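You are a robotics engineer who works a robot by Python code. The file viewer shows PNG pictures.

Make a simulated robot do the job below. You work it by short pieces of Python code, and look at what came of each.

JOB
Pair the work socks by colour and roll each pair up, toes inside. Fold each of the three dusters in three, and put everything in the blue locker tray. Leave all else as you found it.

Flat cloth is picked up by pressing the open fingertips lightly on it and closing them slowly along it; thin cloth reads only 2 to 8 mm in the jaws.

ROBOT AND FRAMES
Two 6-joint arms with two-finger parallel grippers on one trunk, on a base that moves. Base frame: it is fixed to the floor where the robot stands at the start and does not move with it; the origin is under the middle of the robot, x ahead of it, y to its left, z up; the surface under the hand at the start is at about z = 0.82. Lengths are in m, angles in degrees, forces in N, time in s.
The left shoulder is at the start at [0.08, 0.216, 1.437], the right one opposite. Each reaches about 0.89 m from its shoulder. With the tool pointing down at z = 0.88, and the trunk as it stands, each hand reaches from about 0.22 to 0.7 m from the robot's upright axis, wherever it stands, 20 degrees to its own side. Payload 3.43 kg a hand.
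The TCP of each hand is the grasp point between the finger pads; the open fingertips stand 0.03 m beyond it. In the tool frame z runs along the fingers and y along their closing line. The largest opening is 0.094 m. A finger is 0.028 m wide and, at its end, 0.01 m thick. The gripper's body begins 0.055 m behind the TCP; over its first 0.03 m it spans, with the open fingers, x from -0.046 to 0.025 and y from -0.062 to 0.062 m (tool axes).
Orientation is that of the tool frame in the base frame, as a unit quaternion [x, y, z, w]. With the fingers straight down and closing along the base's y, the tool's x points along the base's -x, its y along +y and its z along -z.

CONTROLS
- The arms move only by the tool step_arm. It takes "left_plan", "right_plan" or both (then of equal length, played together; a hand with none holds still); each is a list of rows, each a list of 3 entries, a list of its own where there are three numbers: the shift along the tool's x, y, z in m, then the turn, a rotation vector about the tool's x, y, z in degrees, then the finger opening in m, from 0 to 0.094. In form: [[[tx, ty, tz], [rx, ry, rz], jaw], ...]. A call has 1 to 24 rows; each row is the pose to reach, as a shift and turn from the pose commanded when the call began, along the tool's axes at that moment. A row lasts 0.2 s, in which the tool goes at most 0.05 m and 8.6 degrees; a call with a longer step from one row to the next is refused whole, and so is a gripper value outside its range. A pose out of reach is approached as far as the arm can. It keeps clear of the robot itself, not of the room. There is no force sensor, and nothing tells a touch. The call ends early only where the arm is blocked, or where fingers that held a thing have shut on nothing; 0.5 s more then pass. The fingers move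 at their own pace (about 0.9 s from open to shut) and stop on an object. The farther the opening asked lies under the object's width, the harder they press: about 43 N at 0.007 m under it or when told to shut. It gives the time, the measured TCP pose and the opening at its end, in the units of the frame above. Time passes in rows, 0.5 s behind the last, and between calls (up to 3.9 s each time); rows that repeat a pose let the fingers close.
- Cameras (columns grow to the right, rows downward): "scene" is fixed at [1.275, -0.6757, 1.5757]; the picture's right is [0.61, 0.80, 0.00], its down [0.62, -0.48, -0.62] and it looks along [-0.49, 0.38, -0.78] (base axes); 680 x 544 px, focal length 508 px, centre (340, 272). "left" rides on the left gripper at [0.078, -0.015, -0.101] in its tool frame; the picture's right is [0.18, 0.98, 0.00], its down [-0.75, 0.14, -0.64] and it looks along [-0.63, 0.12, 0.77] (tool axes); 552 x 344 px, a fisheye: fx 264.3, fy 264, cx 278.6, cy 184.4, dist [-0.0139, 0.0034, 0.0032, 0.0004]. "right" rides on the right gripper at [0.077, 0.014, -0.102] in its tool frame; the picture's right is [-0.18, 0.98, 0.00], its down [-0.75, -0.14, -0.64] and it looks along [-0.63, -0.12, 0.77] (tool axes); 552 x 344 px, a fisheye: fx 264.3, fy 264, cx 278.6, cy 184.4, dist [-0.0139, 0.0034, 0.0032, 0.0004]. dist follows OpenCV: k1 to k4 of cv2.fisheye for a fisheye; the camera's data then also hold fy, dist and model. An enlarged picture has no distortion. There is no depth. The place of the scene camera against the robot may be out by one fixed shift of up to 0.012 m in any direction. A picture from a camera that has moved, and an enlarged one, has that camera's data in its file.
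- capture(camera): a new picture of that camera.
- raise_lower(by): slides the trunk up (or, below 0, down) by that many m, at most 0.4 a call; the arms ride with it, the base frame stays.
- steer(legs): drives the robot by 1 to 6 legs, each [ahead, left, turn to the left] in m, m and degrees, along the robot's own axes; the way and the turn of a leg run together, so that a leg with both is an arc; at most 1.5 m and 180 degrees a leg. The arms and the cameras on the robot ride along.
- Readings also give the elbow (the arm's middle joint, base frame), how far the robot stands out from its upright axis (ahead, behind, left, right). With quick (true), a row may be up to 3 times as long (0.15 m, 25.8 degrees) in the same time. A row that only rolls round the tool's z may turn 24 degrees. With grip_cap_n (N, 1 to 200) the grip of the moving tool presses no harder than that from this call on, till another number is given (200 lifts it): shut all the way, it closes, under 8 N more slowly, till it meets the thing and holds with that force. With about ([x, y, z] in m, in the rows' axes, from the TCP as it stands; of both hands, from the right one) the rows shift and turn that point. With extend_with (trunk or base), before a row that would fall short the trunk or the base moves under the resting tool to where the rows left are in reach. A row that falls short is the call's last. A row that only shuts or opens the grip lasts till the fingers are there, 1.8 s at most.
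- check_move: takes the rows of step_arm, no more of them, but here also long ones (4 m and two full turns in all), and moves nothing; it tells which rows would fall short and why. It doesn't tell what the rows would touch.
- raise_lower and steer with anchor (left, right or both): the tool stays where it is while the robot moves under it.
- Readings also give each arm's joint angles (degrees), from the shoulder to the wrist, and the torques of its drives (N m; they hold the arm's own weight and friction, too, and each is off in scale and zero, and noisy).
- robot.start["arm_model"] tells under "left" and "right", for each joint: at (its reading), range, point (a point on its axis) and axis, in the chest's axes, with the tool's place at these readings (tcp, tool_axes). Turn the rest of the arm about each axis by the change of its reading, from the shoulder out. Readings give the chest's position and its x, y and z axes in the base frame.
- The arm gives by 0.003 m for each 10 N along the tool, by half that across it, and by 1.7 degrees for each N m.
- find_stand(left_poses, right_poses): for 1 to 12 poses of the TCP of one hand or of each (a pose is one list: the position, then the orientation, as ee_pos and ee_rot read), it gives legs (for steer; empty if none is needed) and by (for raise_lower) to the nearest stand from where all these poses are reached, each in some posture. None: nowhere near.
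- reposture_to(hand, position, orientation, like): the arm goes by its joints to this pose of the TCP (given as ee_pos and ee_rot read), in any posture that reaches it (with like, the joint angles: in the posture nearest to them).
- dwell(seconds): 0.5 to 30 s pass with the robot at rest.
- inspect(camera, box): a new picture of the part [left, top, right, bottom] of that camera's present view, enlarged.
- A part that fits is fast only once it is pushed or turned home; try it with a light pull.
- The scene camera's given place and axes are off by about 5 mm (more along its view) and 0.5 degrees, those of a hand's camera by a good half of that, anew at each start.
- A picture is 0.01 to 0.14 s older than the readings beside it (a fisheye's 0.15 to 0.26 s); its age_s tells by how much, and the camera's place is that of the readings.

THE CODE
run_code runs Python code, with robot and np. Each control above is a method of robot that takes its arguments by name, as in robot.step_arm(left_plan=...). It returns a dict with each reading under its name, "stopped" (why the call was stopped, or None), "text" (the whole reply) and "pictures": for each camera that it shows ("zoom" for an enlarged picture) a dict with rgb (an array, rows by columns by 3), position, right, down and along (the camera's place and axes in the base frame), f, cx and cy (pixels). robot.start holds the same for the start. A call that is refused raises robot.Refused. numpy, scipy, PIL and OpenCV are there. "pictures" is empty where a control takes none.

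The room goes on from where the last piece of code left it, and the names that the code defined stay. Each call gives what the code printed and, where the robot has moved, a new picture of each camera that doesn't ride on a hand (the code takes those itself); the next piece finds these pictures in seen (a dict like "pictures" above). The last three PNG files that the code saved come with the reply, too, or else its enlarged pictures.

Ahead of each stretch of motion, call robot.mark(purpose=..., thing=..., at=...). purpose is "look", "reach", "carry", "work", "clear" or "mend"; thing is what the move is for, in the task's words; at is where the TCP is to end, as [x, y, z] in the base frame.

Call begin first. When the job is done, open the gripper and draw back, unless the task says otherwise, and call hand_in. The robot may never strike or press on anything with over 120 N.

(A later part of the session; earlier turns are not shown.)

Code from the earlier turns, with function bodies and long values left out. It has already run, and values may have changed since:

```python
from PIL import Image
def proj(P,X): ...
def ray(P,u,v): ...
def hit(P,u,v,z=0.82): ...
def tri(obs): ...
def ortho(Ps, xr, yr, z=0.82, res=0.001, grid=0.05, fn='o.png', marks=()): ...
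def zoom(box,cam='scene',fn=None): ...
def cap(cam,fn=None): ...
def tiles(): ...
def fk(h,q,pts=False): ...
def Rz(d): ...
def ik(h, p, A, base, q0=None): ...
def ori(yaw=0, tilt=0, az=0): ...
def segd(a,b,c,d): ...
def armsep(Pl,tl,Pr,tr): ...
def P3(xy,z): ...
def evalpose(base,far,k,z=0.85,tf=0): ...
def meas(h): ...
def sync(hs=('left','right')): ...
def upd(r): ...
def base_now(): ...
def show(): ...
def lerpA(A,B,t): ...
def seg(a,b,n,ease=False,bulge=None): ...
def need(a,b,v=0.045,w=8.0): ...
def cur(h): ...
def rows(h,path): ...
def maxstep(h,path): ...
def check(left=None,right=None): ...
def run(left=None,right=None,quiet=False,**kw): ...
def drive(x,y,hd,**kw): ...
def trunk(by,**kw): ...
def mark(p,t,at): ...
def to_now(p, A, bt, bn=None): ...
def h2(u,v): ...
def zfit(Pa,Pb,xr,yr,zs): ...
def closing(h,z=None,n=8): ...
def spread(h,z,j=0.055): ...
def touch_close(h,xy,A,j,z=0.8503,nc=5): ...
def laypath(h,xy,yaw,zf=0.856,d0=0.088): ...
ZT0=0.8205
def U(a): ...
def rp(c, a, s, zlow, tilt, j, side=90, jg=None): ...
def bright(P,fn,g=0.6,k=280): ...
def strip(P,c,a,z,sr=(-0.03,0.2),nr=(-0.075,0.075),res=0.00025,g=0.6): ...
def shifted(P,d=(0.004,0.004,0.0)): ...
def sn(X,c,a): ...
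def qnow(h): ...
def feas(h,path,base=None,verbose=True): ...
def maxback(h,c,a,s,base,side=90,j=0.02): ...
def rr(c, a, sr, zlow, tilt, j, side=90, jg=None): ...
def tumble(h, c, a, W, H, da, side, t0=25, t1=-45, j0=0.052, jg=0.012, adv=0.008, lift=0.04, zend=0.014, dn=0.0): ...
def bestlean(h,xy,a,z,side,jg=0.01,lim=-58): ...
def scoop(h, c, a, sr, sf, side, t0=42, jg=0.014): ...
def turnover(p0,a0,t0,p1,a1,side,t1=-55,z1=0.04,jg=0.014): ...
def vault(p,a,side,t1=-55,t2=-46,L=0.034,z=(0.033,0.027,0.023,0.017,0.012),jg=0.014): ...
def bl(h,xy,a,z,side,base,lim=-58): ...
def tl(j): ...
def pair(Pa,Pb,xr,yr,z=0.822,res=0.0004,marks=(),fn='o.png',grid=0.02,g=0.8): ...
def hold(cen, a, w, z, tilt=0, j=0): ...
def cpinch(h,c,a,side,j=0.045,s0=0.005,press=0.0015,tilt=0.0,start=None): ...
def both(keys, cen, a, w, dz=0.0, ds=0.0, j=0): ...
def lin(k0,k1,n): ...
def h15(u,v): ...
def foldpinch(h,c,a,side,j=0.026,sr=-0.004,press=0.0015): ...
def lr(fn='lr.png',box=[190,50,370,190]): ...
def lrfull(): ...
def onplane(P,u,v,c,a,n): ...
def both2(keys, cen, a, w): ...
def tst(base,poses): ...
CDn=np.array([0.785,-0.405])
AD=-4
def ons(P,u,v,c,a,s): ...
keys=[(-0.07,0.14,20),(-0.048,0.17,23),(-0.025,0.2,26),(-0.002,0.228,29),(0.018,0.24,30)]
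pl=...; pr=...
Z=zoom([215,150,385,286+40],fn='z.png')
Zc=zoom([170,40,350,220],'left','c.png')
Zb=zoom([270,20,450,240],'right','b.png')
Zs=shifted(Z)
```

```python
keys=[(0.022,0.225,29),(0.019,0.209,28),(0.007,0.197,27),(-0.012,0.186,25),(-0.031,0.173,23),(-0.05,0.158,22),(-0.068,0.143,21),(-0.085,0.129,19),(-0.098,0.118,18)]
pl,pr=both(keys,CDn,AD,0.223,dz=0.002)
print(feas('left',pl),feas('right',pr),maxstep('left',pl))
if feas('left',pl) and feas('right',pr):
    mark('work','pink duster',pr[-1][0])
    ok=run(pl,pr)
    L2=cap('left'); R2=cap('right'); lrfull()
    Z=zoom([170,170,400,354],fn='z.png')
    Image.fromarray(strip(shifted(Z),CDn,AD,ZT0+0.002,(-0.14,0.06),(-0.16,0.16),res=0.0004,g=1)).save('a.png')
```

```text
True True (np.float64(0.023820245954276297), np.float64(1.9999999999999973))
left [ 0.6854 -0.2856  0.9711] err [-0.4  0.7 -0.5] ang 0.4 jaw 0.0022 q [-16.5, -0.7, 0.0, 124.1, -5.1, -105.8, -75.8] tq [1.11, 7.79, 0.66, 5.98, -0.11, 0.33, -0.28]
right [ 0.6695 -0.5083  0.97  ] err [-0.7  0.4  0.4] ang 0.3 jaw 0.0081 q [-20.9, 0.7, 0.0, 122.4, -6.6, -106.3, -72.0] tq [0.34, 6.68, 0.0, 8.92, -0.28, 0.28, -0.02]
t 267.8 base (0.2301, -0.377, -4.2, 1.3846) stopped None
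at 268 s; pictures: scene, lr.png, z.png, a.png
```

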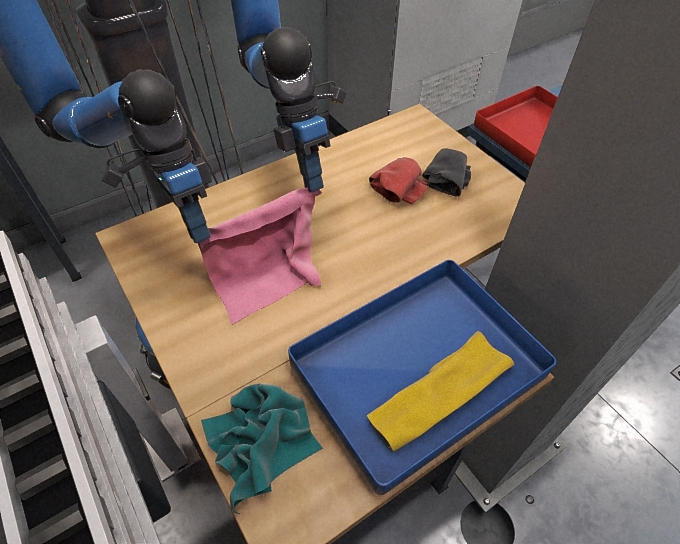

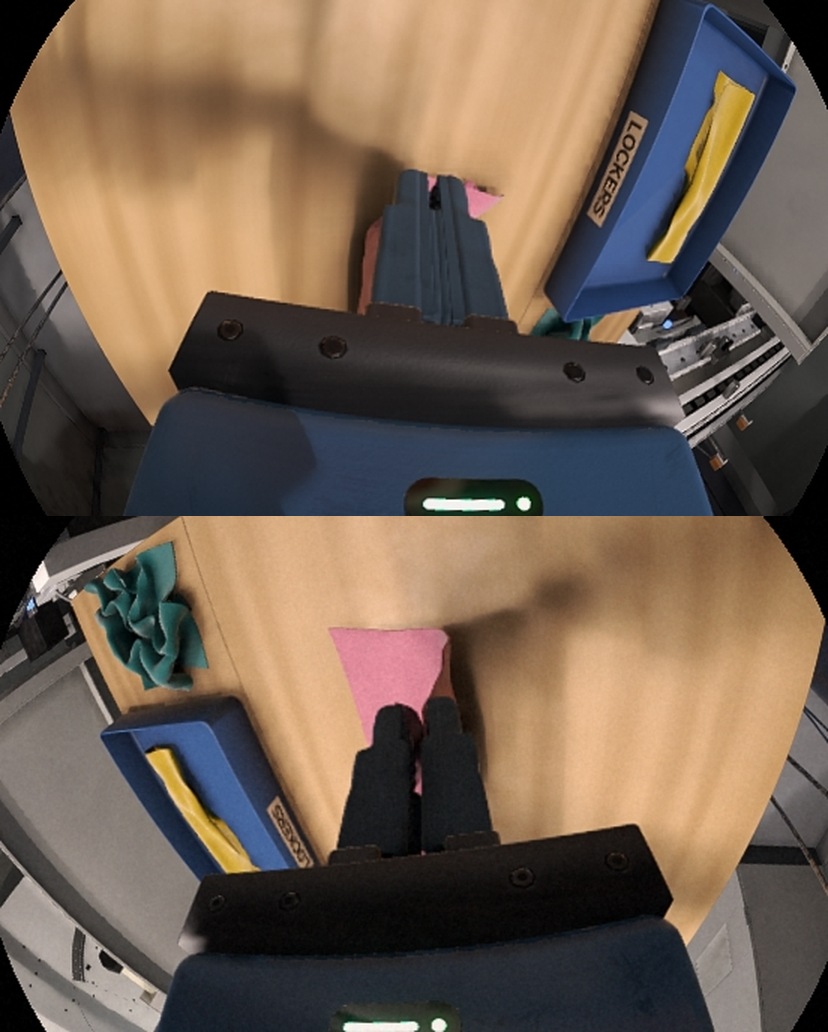

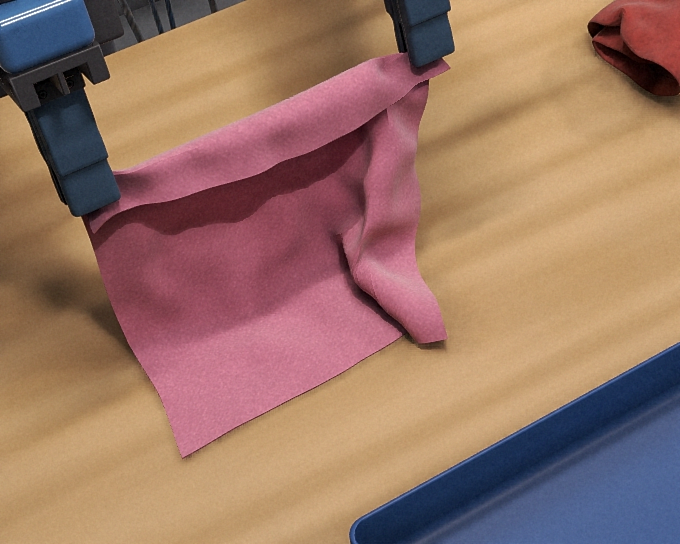

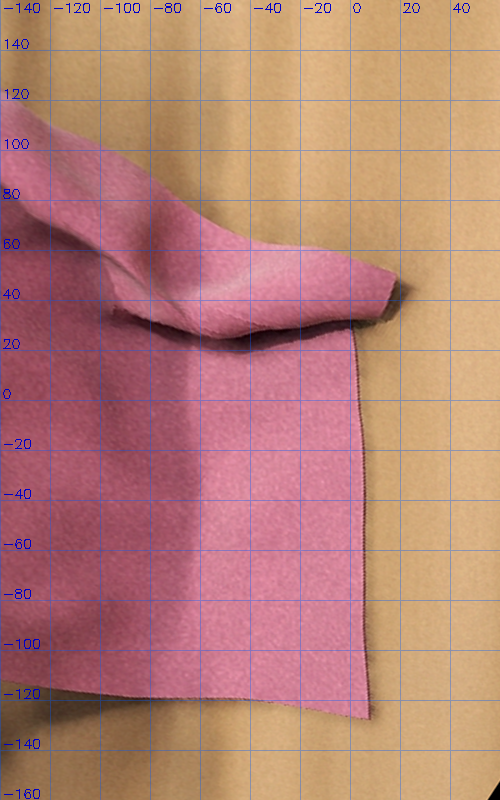

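```python
keys=[(-0.098,0.145,22),(-0.102,0.175,27),(-0.11,0.205,32),(-0.124,0.226,37),(-0.14,0.232,40),(-0.15,0.228,41)]
pl,pr=both(keys,CDn,AD,0.223,dz=0.002)
print(feas('left',pl),feas('right',pr),maxstep('left',pl))
keys2=[(-0.152,0.212,39),(-0.143,0.2,37)]+lin((-0.143,0.2,37),(0.035,0.05,22),8)
pl2,pr2=both(keys2,CDn,AD,0.223,dz=0.002)
print(feas('left',pl+pl2),feas('right',pr+pr2))
q,e,P=ik('left',pl[-1][0],pl[-1][1],base_now(),qnow('left')); print(q.round(),[p.round(3) for p in P])
```

```text
not feasible left [(4, np.float64(0.0148), [-28.0, -8.0, 147.0, -19.0, -103.0, -72.0]), (5, np.float64(0.0199), [-30.0, -11.0, 147.0, -22.0, -100.0, -70.0])]
not feasible right [(4, np.float64(0.0045), [-32.0, -8.0, 147.0, -21.0, -103.0, -69.0]), (5, np.float64(0.0092), [-35.0, -10.0, 147.0, -23.0, -101.0, -67.0])]
False False (np.float64(0.031318889566490295), np.float64(5.000000000000005))
not feasible left [(4, np.float64(0.0148), [-28.0, -8.0, 147.0, -19.0, -103.0, -72.0]), (5, np.float64(0.0199), [-30.0, -11.0, 147.0, -22.0, -100.0, -70.0]), (6, np.float64(0.011), [-29.0, -13.0, 147.0, -19.0, -99.0, -70.0])]
not feasible right [(4, np.float64(0.0045), [-32.0, -8.0, 147.0, -21.0, -103.0, -69.0]), (5, np.float64(0.0092), [-35.0, -10.0, 147.0, -23.0, -101.0, -67.0])]
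False False
[ -30.  -11.  147.  -22. -100.  -70.] [array([ 0.325, -0.168,  1.487]), array([ 0.325, -0.168,  1.385]), array([ 0.299, -0.15 ,  1.022]), array([ 0.379, -0.205,  1.07 ]), array([ 0.503, -0.289,  1.225]), array([ 0.548, -0.289,  1.172])]
at 268 s; pictures: none, as the robot has not moved
```

```python
keys=[(-0.098,0.145,22),(-0.1,0.175,27),(-0.104,0.203,32),(-0.112,0.222,35),(-0.122,0.226,36)]
pl,pr=both(keys,CDn,AD,0.223,dz=0.002)
print(feas('left',pl),feas('right',pr),maxstep('left',pl))
keys2=[(-0.128,0.214,35),(-0.122,0.201,33)]+lin((-0.122,0.201,33),(0.045,0.052,22),8)
pl2,pr2=both(keys2,CDn,AD,0.223,dz=0.002)
print(feas('left',pl+pl2),feas('right',pr+pr2))
l,r=both([(0.055,0.0,-14)],CDn,AD,0.21); print(tst(base_now(),[('l','left',l[0]),('r','right',r[0])]))
if feas('left',pl) and feas('right',pr):
    mark('mend','pink duster',pr[-1][0])
    ok=run(pl,pr)
    L2=cap('left'); R2=cap('right'); lrfull()
    Z=zoom([130,110,360,294],fn='z.png')
```

```text
True True (np.float64(0.030147688419611334), np.float64(5.000000000000005))
True True
l NO0.002 el25 wr-87 | r NO0.005 el25 wr-87
left [ 0.6533 -0.2828  1.0783] err [-0.2  1.2 -0.2] ang 0.2 jaw 0.0022 q [-22.8, -4.8, 0.0, 146.0, -13.7, -107.0, -75.3] tq [0.8, 5.3, -0.6, 3.82, -0.2, 0.65, -0.26]
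right [ 0.638  -0.5062  1.0779] err [0.1 0.3 1.4] ang 0.3 jaw 0.0081 q [-28.4, -3.0, 0.0, 144.0, -17.2, -108.0, -71.8] tq [0.6, 5.37, 0.04, 7.03, -0.35, 0.84, -0.01]
t 269.6 base (0.23, -0.377, -4.2, 1.3846) stopped None
at 271 s; pictures: scene, lr.png, z.png
```

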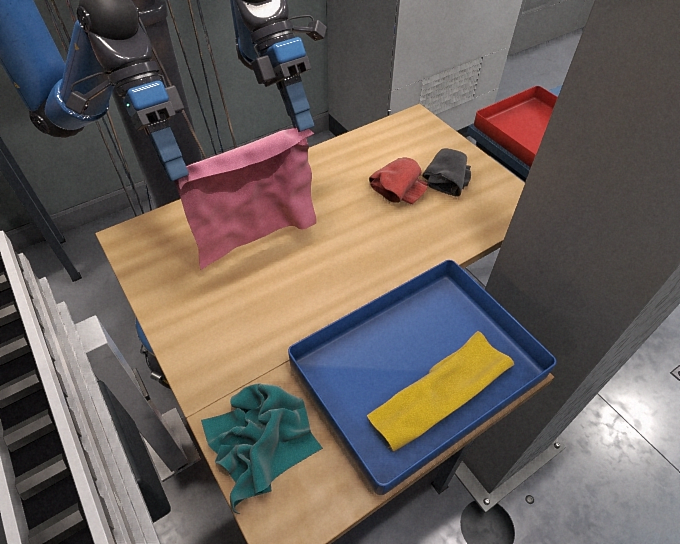

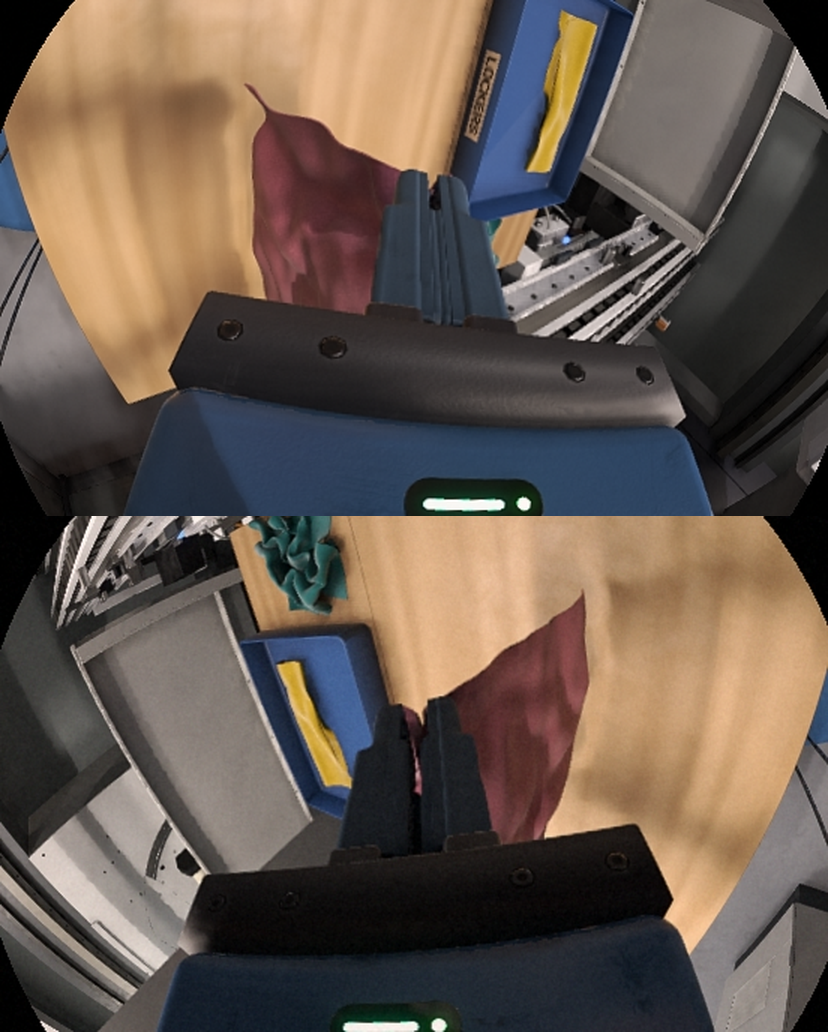

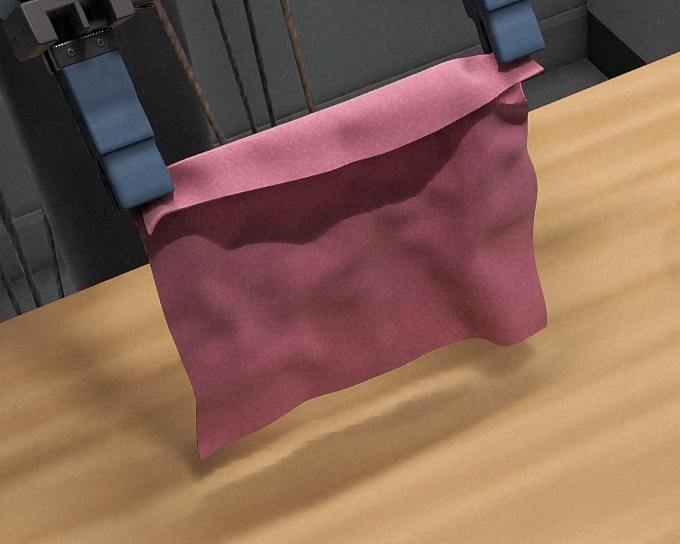

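```python
keys2=[(-0.128,0.214,35),(-0.122,0.201,33)]+lin((-0.122,0.201,33),(0.04,0.055,24),8)
pl2,pr2=both(keys2,CDn,AD,0.223,dz=0.002)
if feas('left',pl2) and feas('right',pr2):
    mark('work','pink duster',pr2[-1][0])
    ok=run(pl2,pr2)
    L2=cap('left'); R2=cap('right'); lrfull()
    Z=zoom([160,170,400,362],fn='z.png')
    Image.fromarray(strip(shifted(Z),CDn,AD,ZT0+0.002,(-0.14,0.1),(-0.16,0.16),res=0.0004,g=1)).save('a.png')
```

```text
left [ 0.8206 -0.2949  0.9079] err [ 0.1  0.8 -0.7] ang 0.2 jaw 0.0022 q [-12.1, 12.8, 0.0, 94.0, -4.8, -83.3, -78.4] tq [0.66, 11.96, -0.11, 6.47, -0.22, 0.42, -0.24]
right [ 0.805  -0.5181  0.9068] err [0.  0.1 0.2] ang 0.2 jaw 0.0081 q [-15.5, 13.6, 0.0, 92.6, -6.3, -83.0, -75.2] tq [0.73, 9.89, 0.02, 10.04, -0.28, 0.45, -0.02]
t 274.1 base (0.2301, -0.377, -4.2, 1.3846) stopped None
at 274 s; pictures: scene, lr.png, z.png, a.png
```

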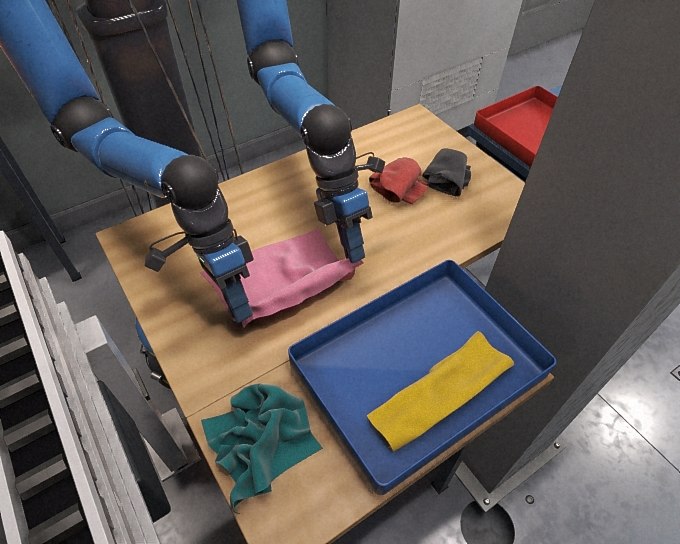

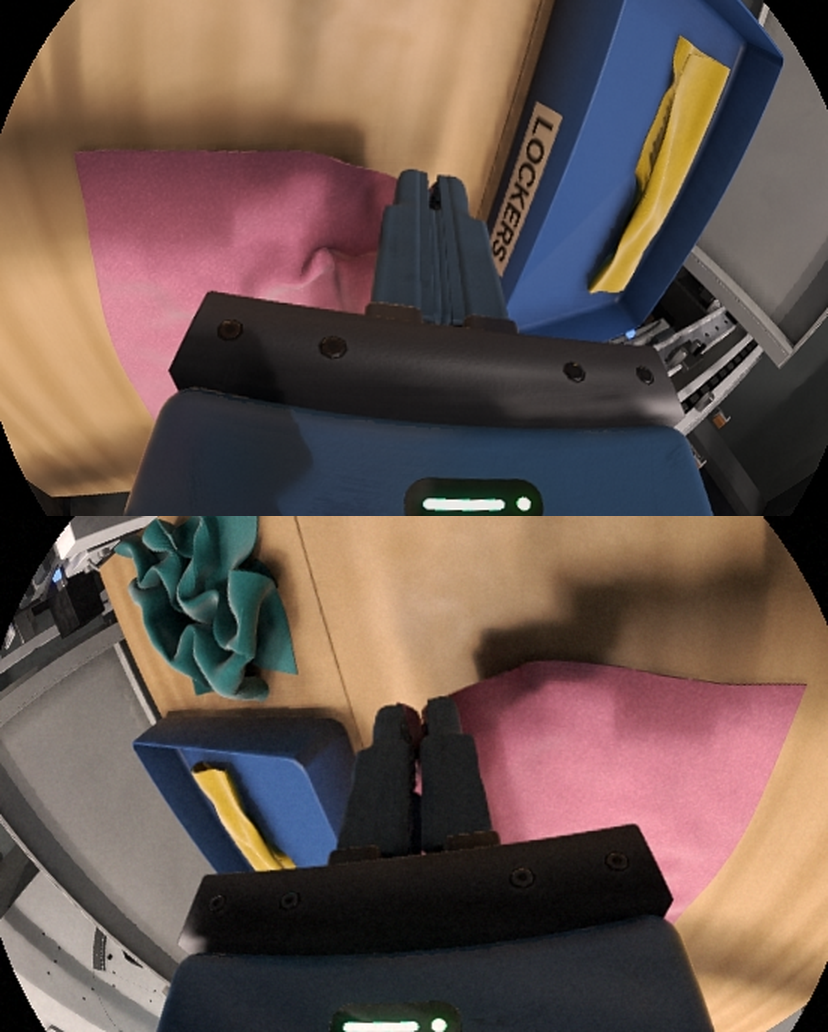

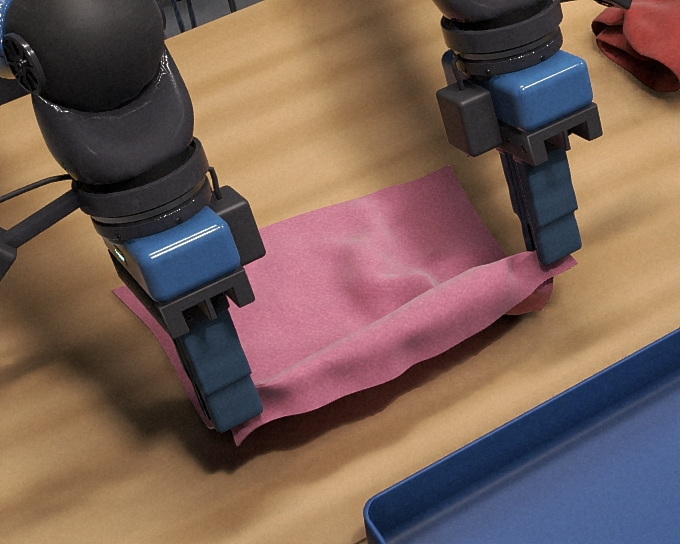

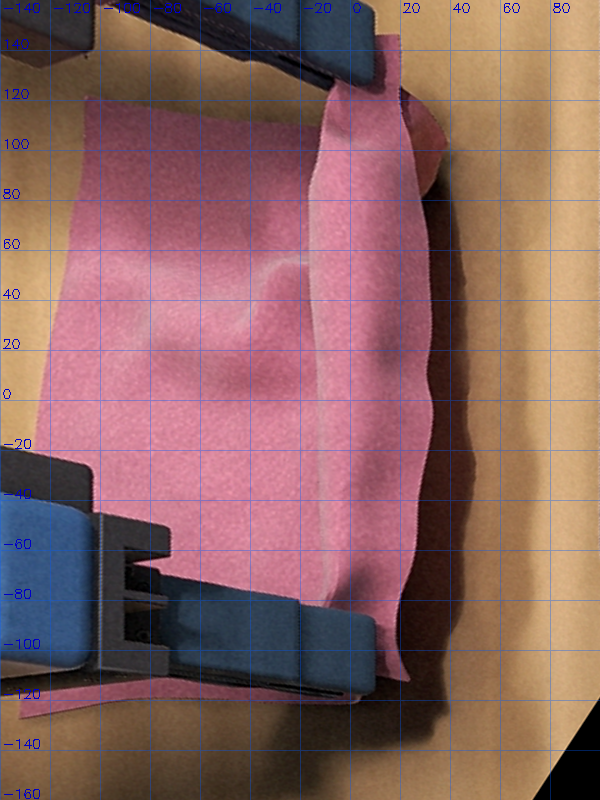

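```python
keys=[(0.046,0.043,26,0,0.008,-0.001),(0.041,0.031,30,0,0.016,-0.003),(0.028,0.02,35,0,0.023,-0.005),(0.016,0.012,39,0,0.026,-0.006),(0.008,0.007,42,0,0.026,-0.006)]
pl,pr=both2(keys,CDn,AD,0.221)
print(feas('left',pl),feas('right',pr),maxstep('left',pl))
mark('work','pink duster',pr[-1][0])
ok=run(pl,pr)
L2=cap('left'); R2=cap('right'); lrfull()
Z=zoom([180,200,390,368],fn='z.png')
Image.fromarray(strip(shifted(Z),CDn,AD,ZT0+0.006,(-0.14,0.1),(-0.16,0.16),res=0.0004,g=1)).save('a.png')
```

```text
True True (np.float64(0.01657395459031375), np.float64(4.999999999999996))
left [ 0.7932 -0.3005  0.8566] err [-0.   0.3 -0.9] ang 0.1 jaw 0.0022 q [-16.1, -0.5, 0.0, 94.7, -13.2, -53.9, -70.2] tq [0.51, 9.22, 0.37, 7.13, -0.31, 0.77, -0.27]
right [ 0.7506 -0.52    0.8577] err [-1.3 -0.5  0.2] ang 0.4 jaw 0.0081 q [-19.4, -3.9, 0.0, 98.7, -15.4, -55.5, -66.7] tq [0.04, 6.38, 0.0, 10.43, -0.44, 1.0, 0.07]
t 276.3 base (0.2301, -0.377, -4.2, 1.3846) stopped None
at 276 s; pictures: scene, lr.png, z.png, a.png
```

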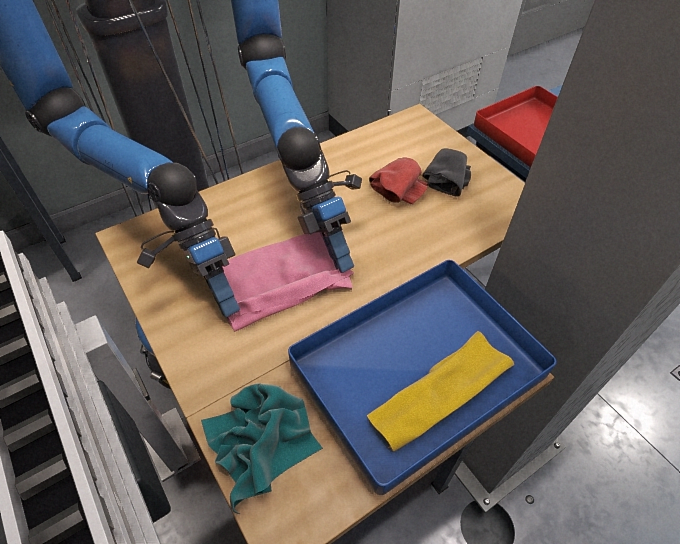

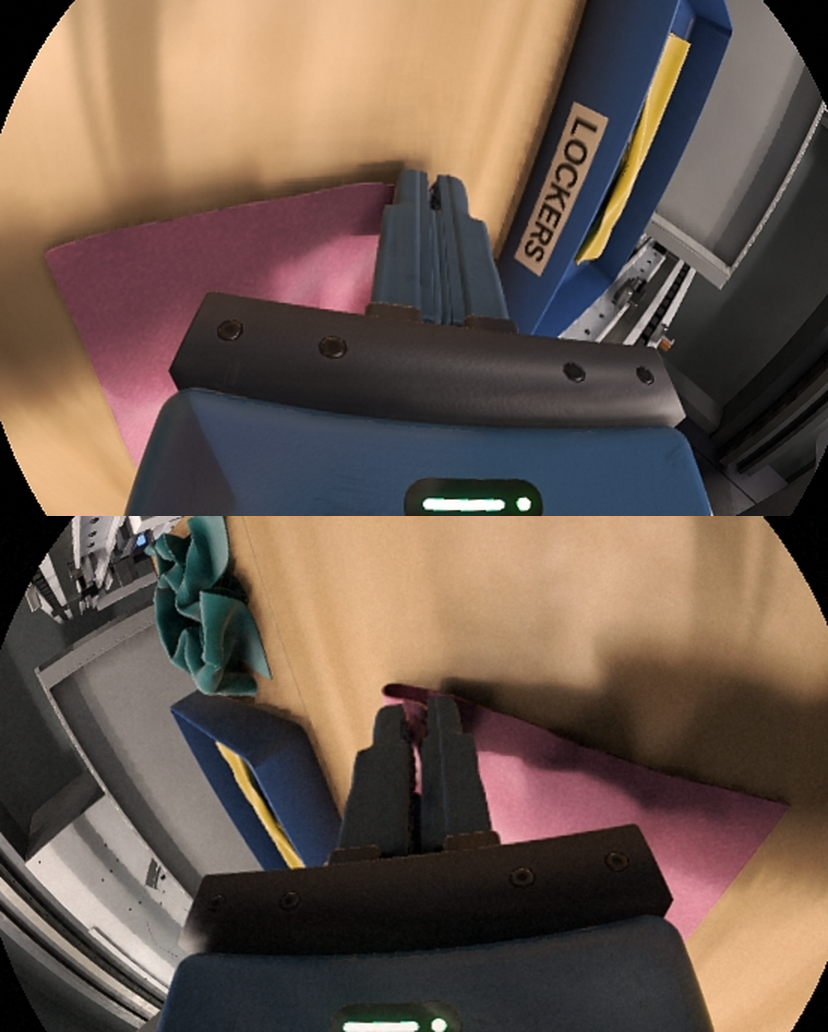

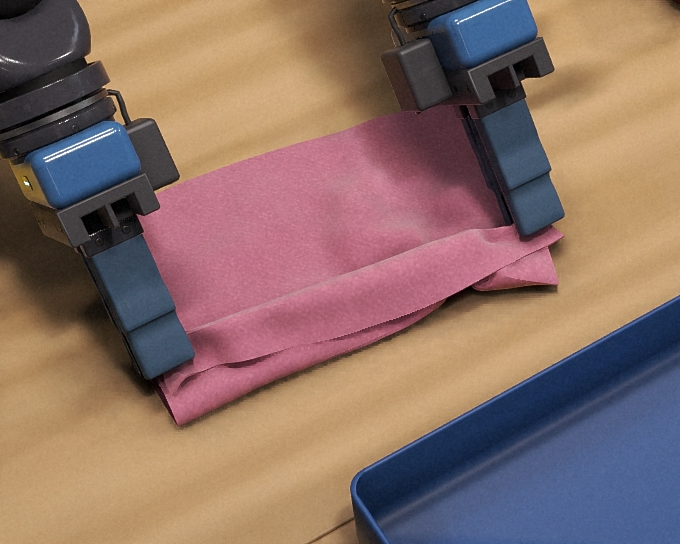

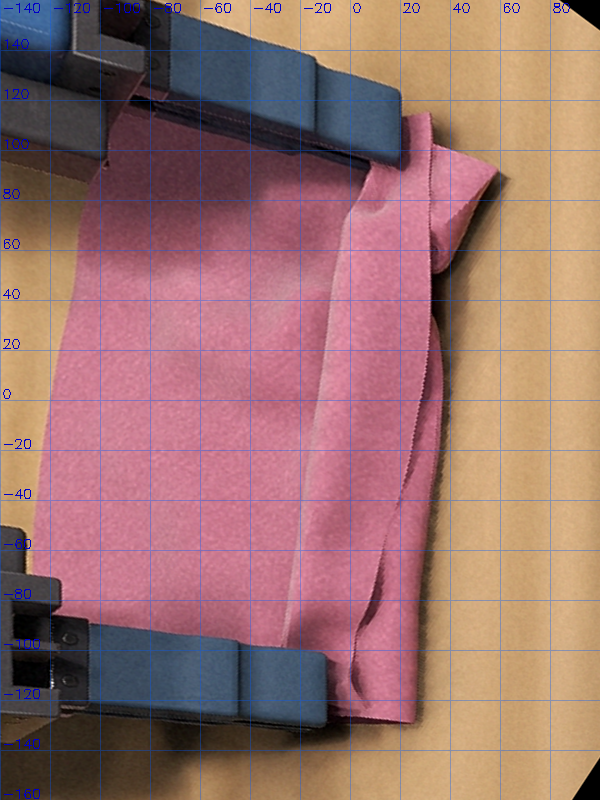

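```python
Za=zoom([285,240,385,320],fn='a.png'); bright(Za,'a.png',0.8,280)
Zb=zoom([220,90,330,200],'right','b.png'); bright(Zb,'b.png')
```

```text
at 276 s; pictures: a.png, b.png
```

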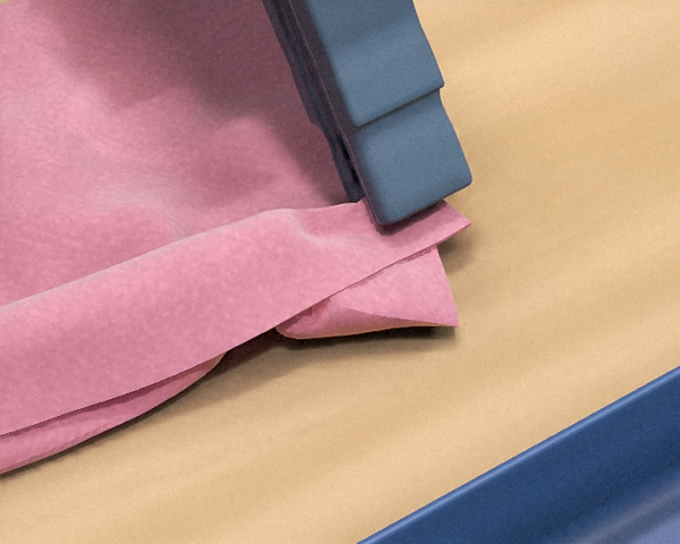

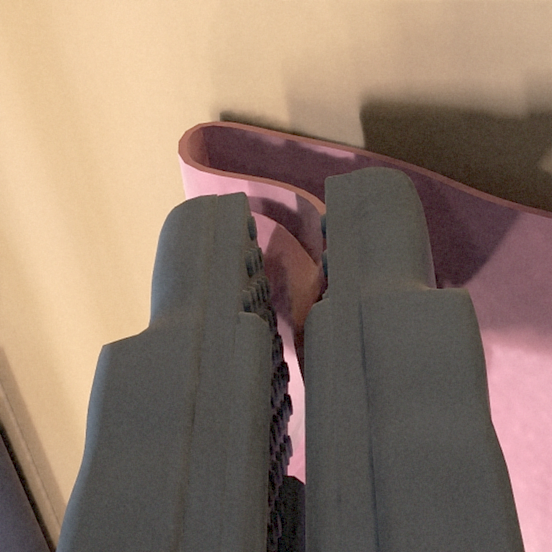

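```python
keys=[(0.007,0.006,42,0.02,0.026,-0.006),(-0.004,0.009,41,0.024,0.026,-0.006),(-0.014,0.02,37,0.026,0.026,-0.006),(-0.016,0.036,30,0.026,0.026,-0.007),(-0.008,0.05,22,0.026,0.026,-0.009),(0.006,0.056,14,0.026,0.026,-0.012),(0.018,0.056,6,0.026,0.026,-0.015)]
pl,pr=both2(keys,CDn,AD,0.217)
print(feas('left',pl),feas('right',pr),maxstep('left',pl))
mark('clear','pink duster',pr[-1][0])
ok=run(pl,pr)
L2=cap('left'); R2=cap('right'); lrfull()
Z=zoom([180,200,390,368],fn='z.png')
Image.fromarray(strip(shifted(Z),CDn,AD,ZT0+0.006,(-0.14,0.1),(-0.16,0.16),res=0.0004,g=1)).save('a.png')
```

```text
True True (np.float64(0.018716065066768425), np.float64(7.999999999999998))
left [ 0.8197 -0.3128  0.9085] err [ 0.4  0.9 -0.2] ang 0.3 jaw 0.0264 q [-12.7, 23.7, 0.0, 80.9, -1.2, -99.1, -77.8] tq [-0.3, 14.98, 0.06, 6.25, -0.2, 0.24, -0.14]
right [ 0.7768 -0.5284  0.9088] err [-1.4 -0.1  0.1] ang 0.2 jaw 0.026 q [-12.9, 19.1, 0.0, 88.1, -1.4, -101.5, -77.5] tq [-0.56, 11.98, 0.14, 8.88, -0.21, 0.21, 0.06]
t 278.3 base (0.2301, -0.3771, -4.2, 1.3846) stopped None
at 278 s; pictures: scene, lr.png, z.png, a.png
```

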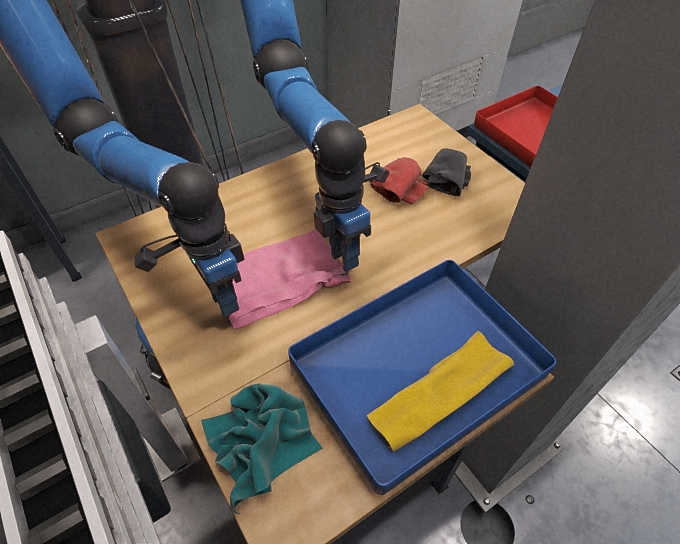

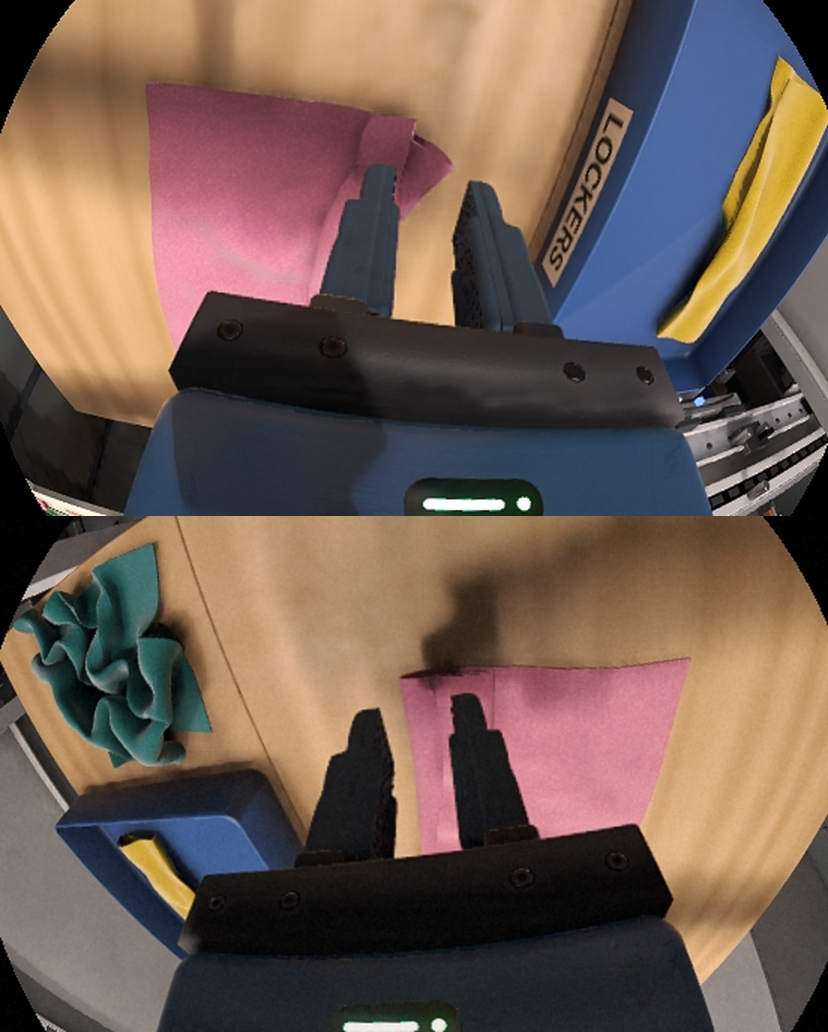

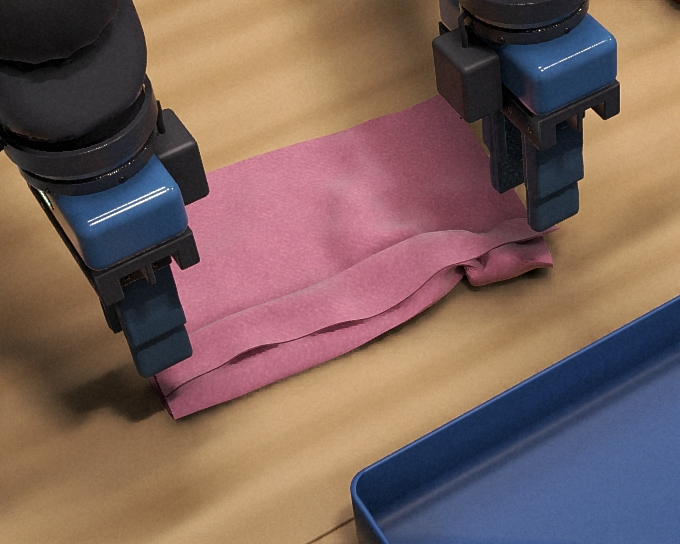

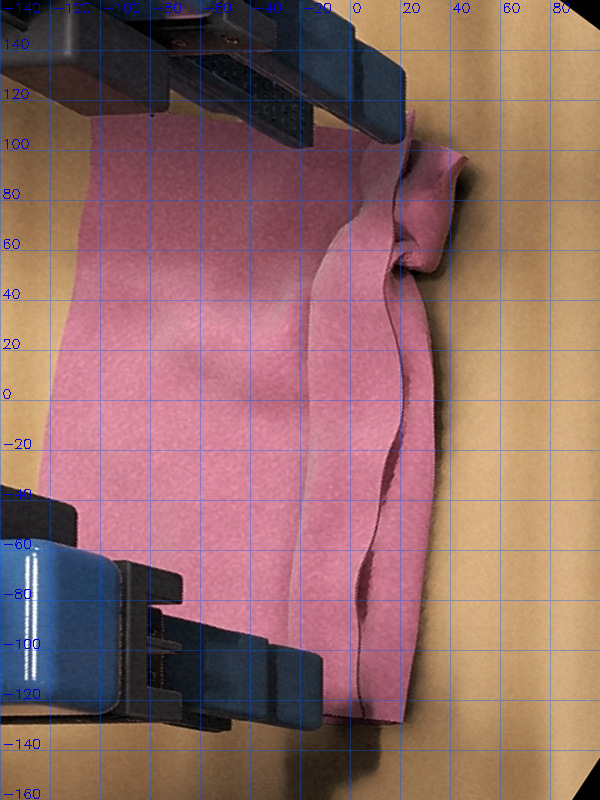

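```python
Za=zoom([225,55,325,155],'left'); bright(Za,'a.png',0.7,290)
Zb=zoom([245,75,345,175],'right'); bright(Zb,'b.png',0.7,280)
Zc=zoom([290,235,380,307]); bright(Zc,'c.png',0.8,290)
```

```text
at 278 s; pictures: a.png, b.png, c.png
```

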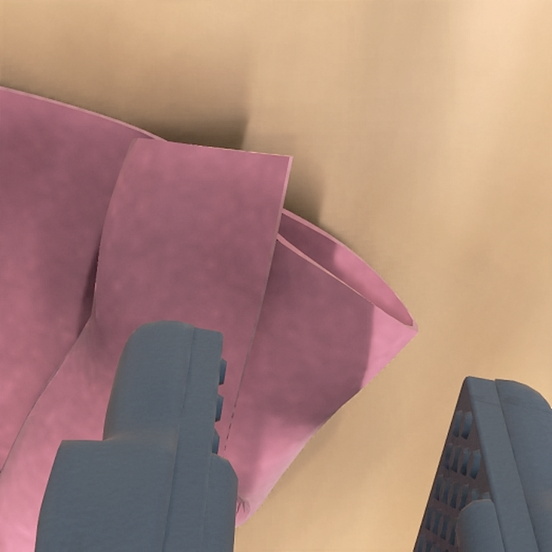

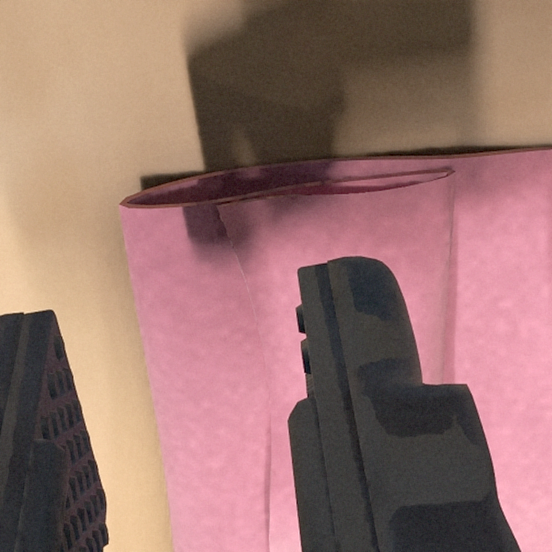

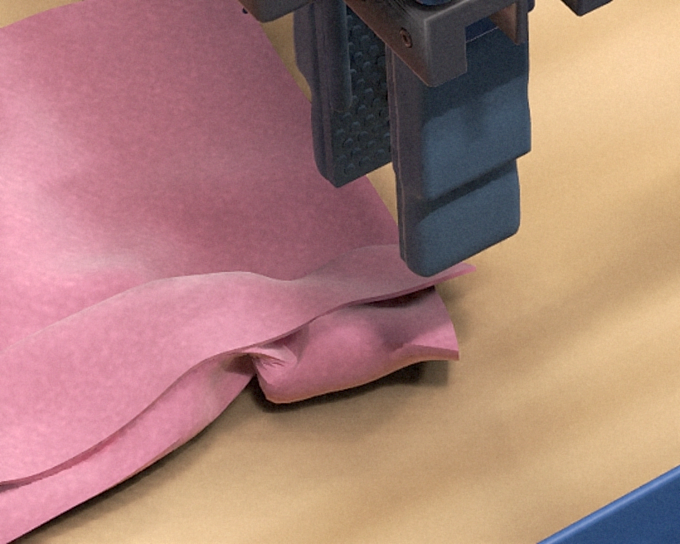

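```python
Zcs=shifted(Zc); Zs=shifted(Z)
for nm,obs in (('Lfold',[(Za,416,328),(Zcs,458,354)]),('Lhem',[(Za,291,156),(Zcs,473,267)]),('Lkink',[(Za,240,522),(Zcs,268,392)]),('Rfold',[(Zb,122,204),(Zs,175,419)]),('Rhem',[(Zb,216,205),(Zs,166,399)])):
    X,e=tri(obs); print(nm,sn(X,CDn,AD),np.round(e,4))
for uv in [(416,328),(370,380),(315,432),(270,490)]: print('Lf',sn(hit(Za,*uv,ZT0+0.009),CDn,AD))
for uv in [(291,156),(275,240),(255,330),(235,420)]: print('Lh',sn(hit(Za,*uv,ZT0+0.016),CDn,AD))
for uv in [(122,204),(135,310),(155,430),(172,545)]: print('Rf',sn(hit(Zb,*uv,ZT0+0.005),CDn,AD))
for uv in [(216,205),(242,275),(265,380),(270,480)]: print('Rh',sn(hit(Zb,*uv,ZT0+0.008),CDn,AD))
print('Rcrease',sn(hit(Zb,454,172,ZT0+0.004),CDn,AD),'Lcrease',sn(hit(Za,135,140,ZT0+0.008),CDn,AD))
print('free',sn(hit(L2,*h15(146,83),ZT0+0.002),CDn,AD),sn(hit(R2,*h15(691,142),ZT0+0.002),CDn,AD))
```

```text
Lfold [0.052  0.0953 0.0135] [0.0015 0.0015]
Lhem [0.0296 0.1153 0.0101] [0.0018 0.0018]
Lkink [0.0322 0.0535 0.0059] [0.0021 0.0021]
Rfold [ 0.0191 -0.1261  0.0047] [0.0024 0.0024]
Rhem [ 0.0054 -0.1245  0.0056] [0.0025 0.0025]
Lf [0.0542 0.0945 0.009 ]
Lf [0.0491 0.0852 0.009 ]
Lf [0.0424 0.0752 0.009 ]
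Lf [0.0371 0.0638 0.009 ]
Lh [0.0299 0.1185 0.016 ]
Lh [0.0297 0.1072 0.016 ]
Lh [0.0291 0.094  0.016 ]
Lh [0.0285 0.0794 0.016 ]
Rf [ 0.0185 -0.1238  0.005 ]
Rf [ 0.0202 -0.1065  0.005 ]
Rf [ 0.0215 -0.0844  0.005 ]
Rf [ 0.0233 -0.0601  0.005 ]
Rh [ 0.0044 -0.123   0.008 ]
Rh [ 0.0024 -0.1117  0.008 ]
Rh [ 0.0016 -0.0934  0.008 ]
Rh [ 0.0035 -0.0743  0.008 ]
Rcrease [-0.0293 -0.1214  0.004 ] Lcrease [0.0099 0.1149 0.008 ]
free [-0.1075  0.1269  0.002 ] [-0.1389 -0.1241  0.002 ]
at 278 s; pictures: none, as the robot has not moved
```

```python
def W(s,n,c,a): return np.asarray(c)+s*U(a)+n*U(a+90)
def foldpinch2(h,c,a,side,j=0.019,sr=-0.004,press=0.0015,th=0.003):
    tl=lambda jj: min(12,np.degrees(np.arcsin(th/(jj+0.01))))
    sf=sr+j
    g0=rp(c,a,sf-j/2-0.003,0.016,tl(j),j,side); g1=rp(c,a,sf-j/2,-press,tl(j),j,side)
    gm=rp(c,a,sf-j/2-0.002,0.006,tl(j),j,side)
    pa=seg(cur(h),g0,4)+[gm,g1]
    for jj in np.linspace(j,0.013,3)[1:]: pa.append(rp(c,a,sf-jj/2,-press,tl(jj),jj,side))
    pa+=[rp(c,a,sf-0.003,-press,9,0,side,jg=0.004)]*2
    return pa
cL=W(0.0495,0.088,CDn,AD); cR=W(0.0198,-0.112,CDn,AD)
pl=foldpinch2('left',cL,AD+180-25,90,j=0.0195); pr=foldpinch2('right',cR,AD+180-4,-90,j=0.019)
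print(len(pl),feas('left',pl),feas('right',pr),maxstep('left',pl),maxstep('right',pr))
if feas('left',pl) and feas('right',pr):
    mark('reach','pink duster',pr[-1][0])
    ok=run(pl,pr)
    L2=cap('left'); R2=cap('right'); lrfull()
    Z=zoom([180,200,390,368],fn='z.png')
```

```text
10 True True (np.float64(0.011572453407845105), np.float64(6.905060616341946)) (np.float64(0.011472150851114573), np.float64(3.1469477568916324))
left [ 0.8333 -0.316   0.8523] err [-0.4  0.9  1.8] ang 0.4 jaw 0.0022 q [-12.8, 37.2, 0.0, 47.9, -1.8, -93.7, -102.4] tq [0.92, 14.89, -0.12, 4.27, -0.4, -0.17, -0.22]
right [ 0.7891 -0.5168  0.8554] err [-0.6  0.3  4.9] ang 0.4 jaw 0.0025 q [-12.3, 30.6, 0.0, 59.9, 2.8, -99.3, -73.4] tq [0.66, 10.69, 0.04, 5.48, -0.34, 0.13, 0.0]
t 280.9 base (0.23, -0.377, -4.2, 1.3846) stopped None
at 281 s; pictures: scene, lr.png, z.png
```

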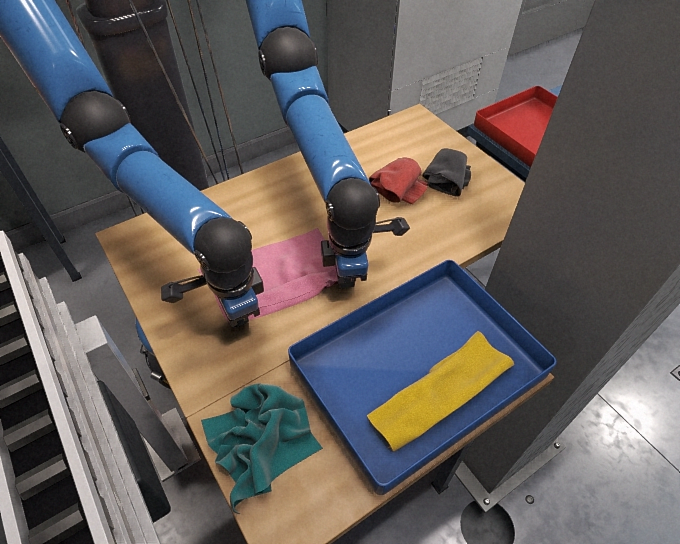

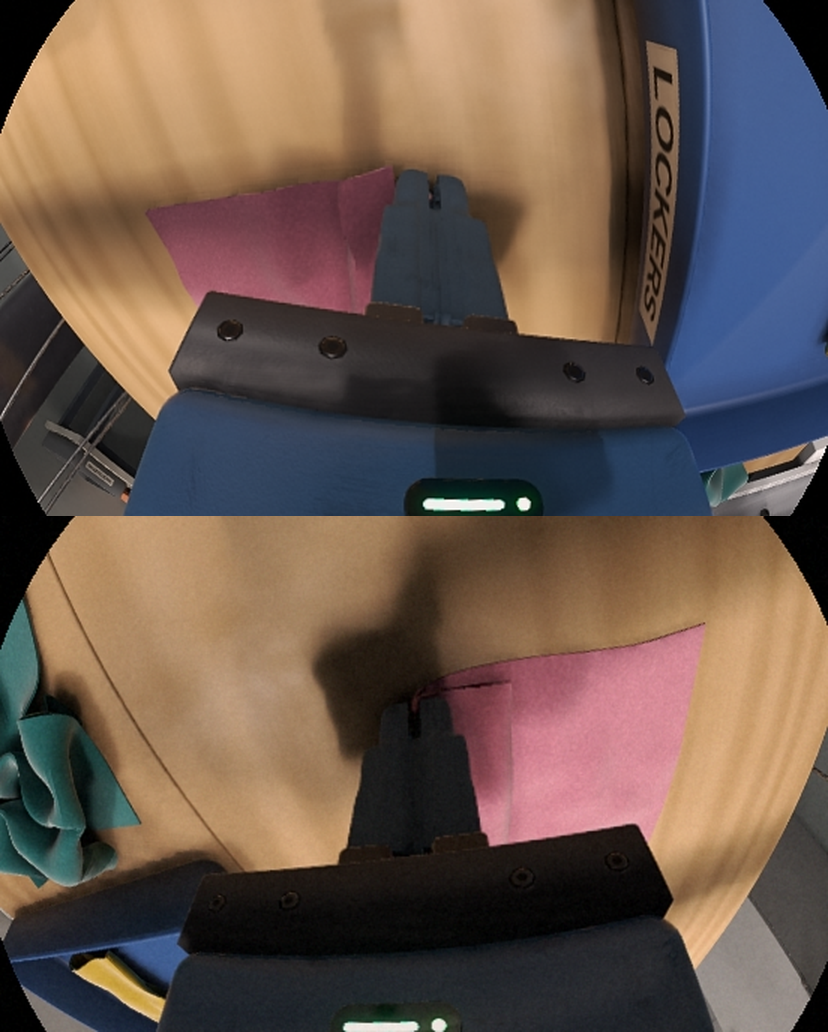

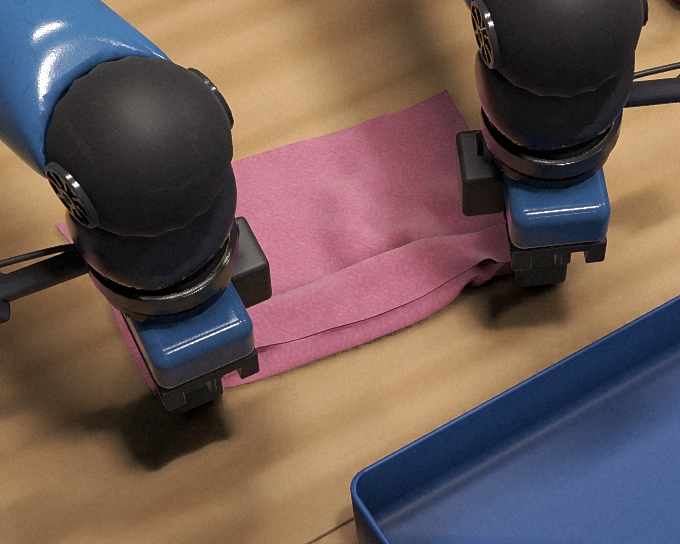

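```python
WP=0.221
l,r=both([(0.035,0.185,26)],CDn-0.006*U(AD+90),AD,WP)
m=8
pl=seg(cur('left'),l[0],m,ease=True,bulge=(-0.012,0.004,0.0)); pr=seg(cur('right'),r[0],m,ease=True,bulge=(-0.012,-0.004,0.0))
pl=[(p,A,0) for p,A,j in pl]; pr=[(p,A,0) for p,A,j in pr]
print(feas('left',pl),feas('right',pr),maxstep('left',pl),maxstep('right',pr),[round(np.linalg.norm(a[0]+0.03*a[1][:,2]-b[0]-0.03*b[1][:,2]),3) for a,b in zip(pl,pr)])
if feas('left',pl) and feas('right',pr):
    mark('carry','pink duster',pr[-1][0])
    ok=run(pl,pr)
    L2=cap('left'); R2=cap('right'); lrfull()
    Z=zoom([190,180,410,356],fn='z.png')
```

```text
True True (np.float64(0.029271309903144943), np.float64(6.601277639965313)) (np.float64(0.028967618476561107), np.float64(5.434447423583646)) [np.float64(0.21), np.float64(0.214), np.float64(0.218), np.float64(0.22), np.float64(0.222), np.float64(0.222), np.float64(0.222), np.float64(0.221)]
left [ 0.8135 -0.3021  1.0374] err [-0.6  0.2 -0.1] ang 0.1 jaw 0.0022 q [-13.6, 18.3, 0.0, 110.4, -6.1, -103.3, -79.2] tq [0.72, 12.92, -0.11, 5.57, -0.5, 0.49, -0.19]
right [ 0.7973 -0.5226  1.0386] err [-1.4  0.1  1.1] ang 0.2 jaw 0.0019 q [-15.3, 18.8, 0.0, 109.9, -6.9, -103.6, -77.8] tq [0.61, 10.48, 0.18, 8.24, -0.45, 0.76, 0.03]
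t 283.0 base (0.23, -0.377, -4.2, 1.3846) stopped None
at 284 s; pictures: scene, lr.png, z.png
```

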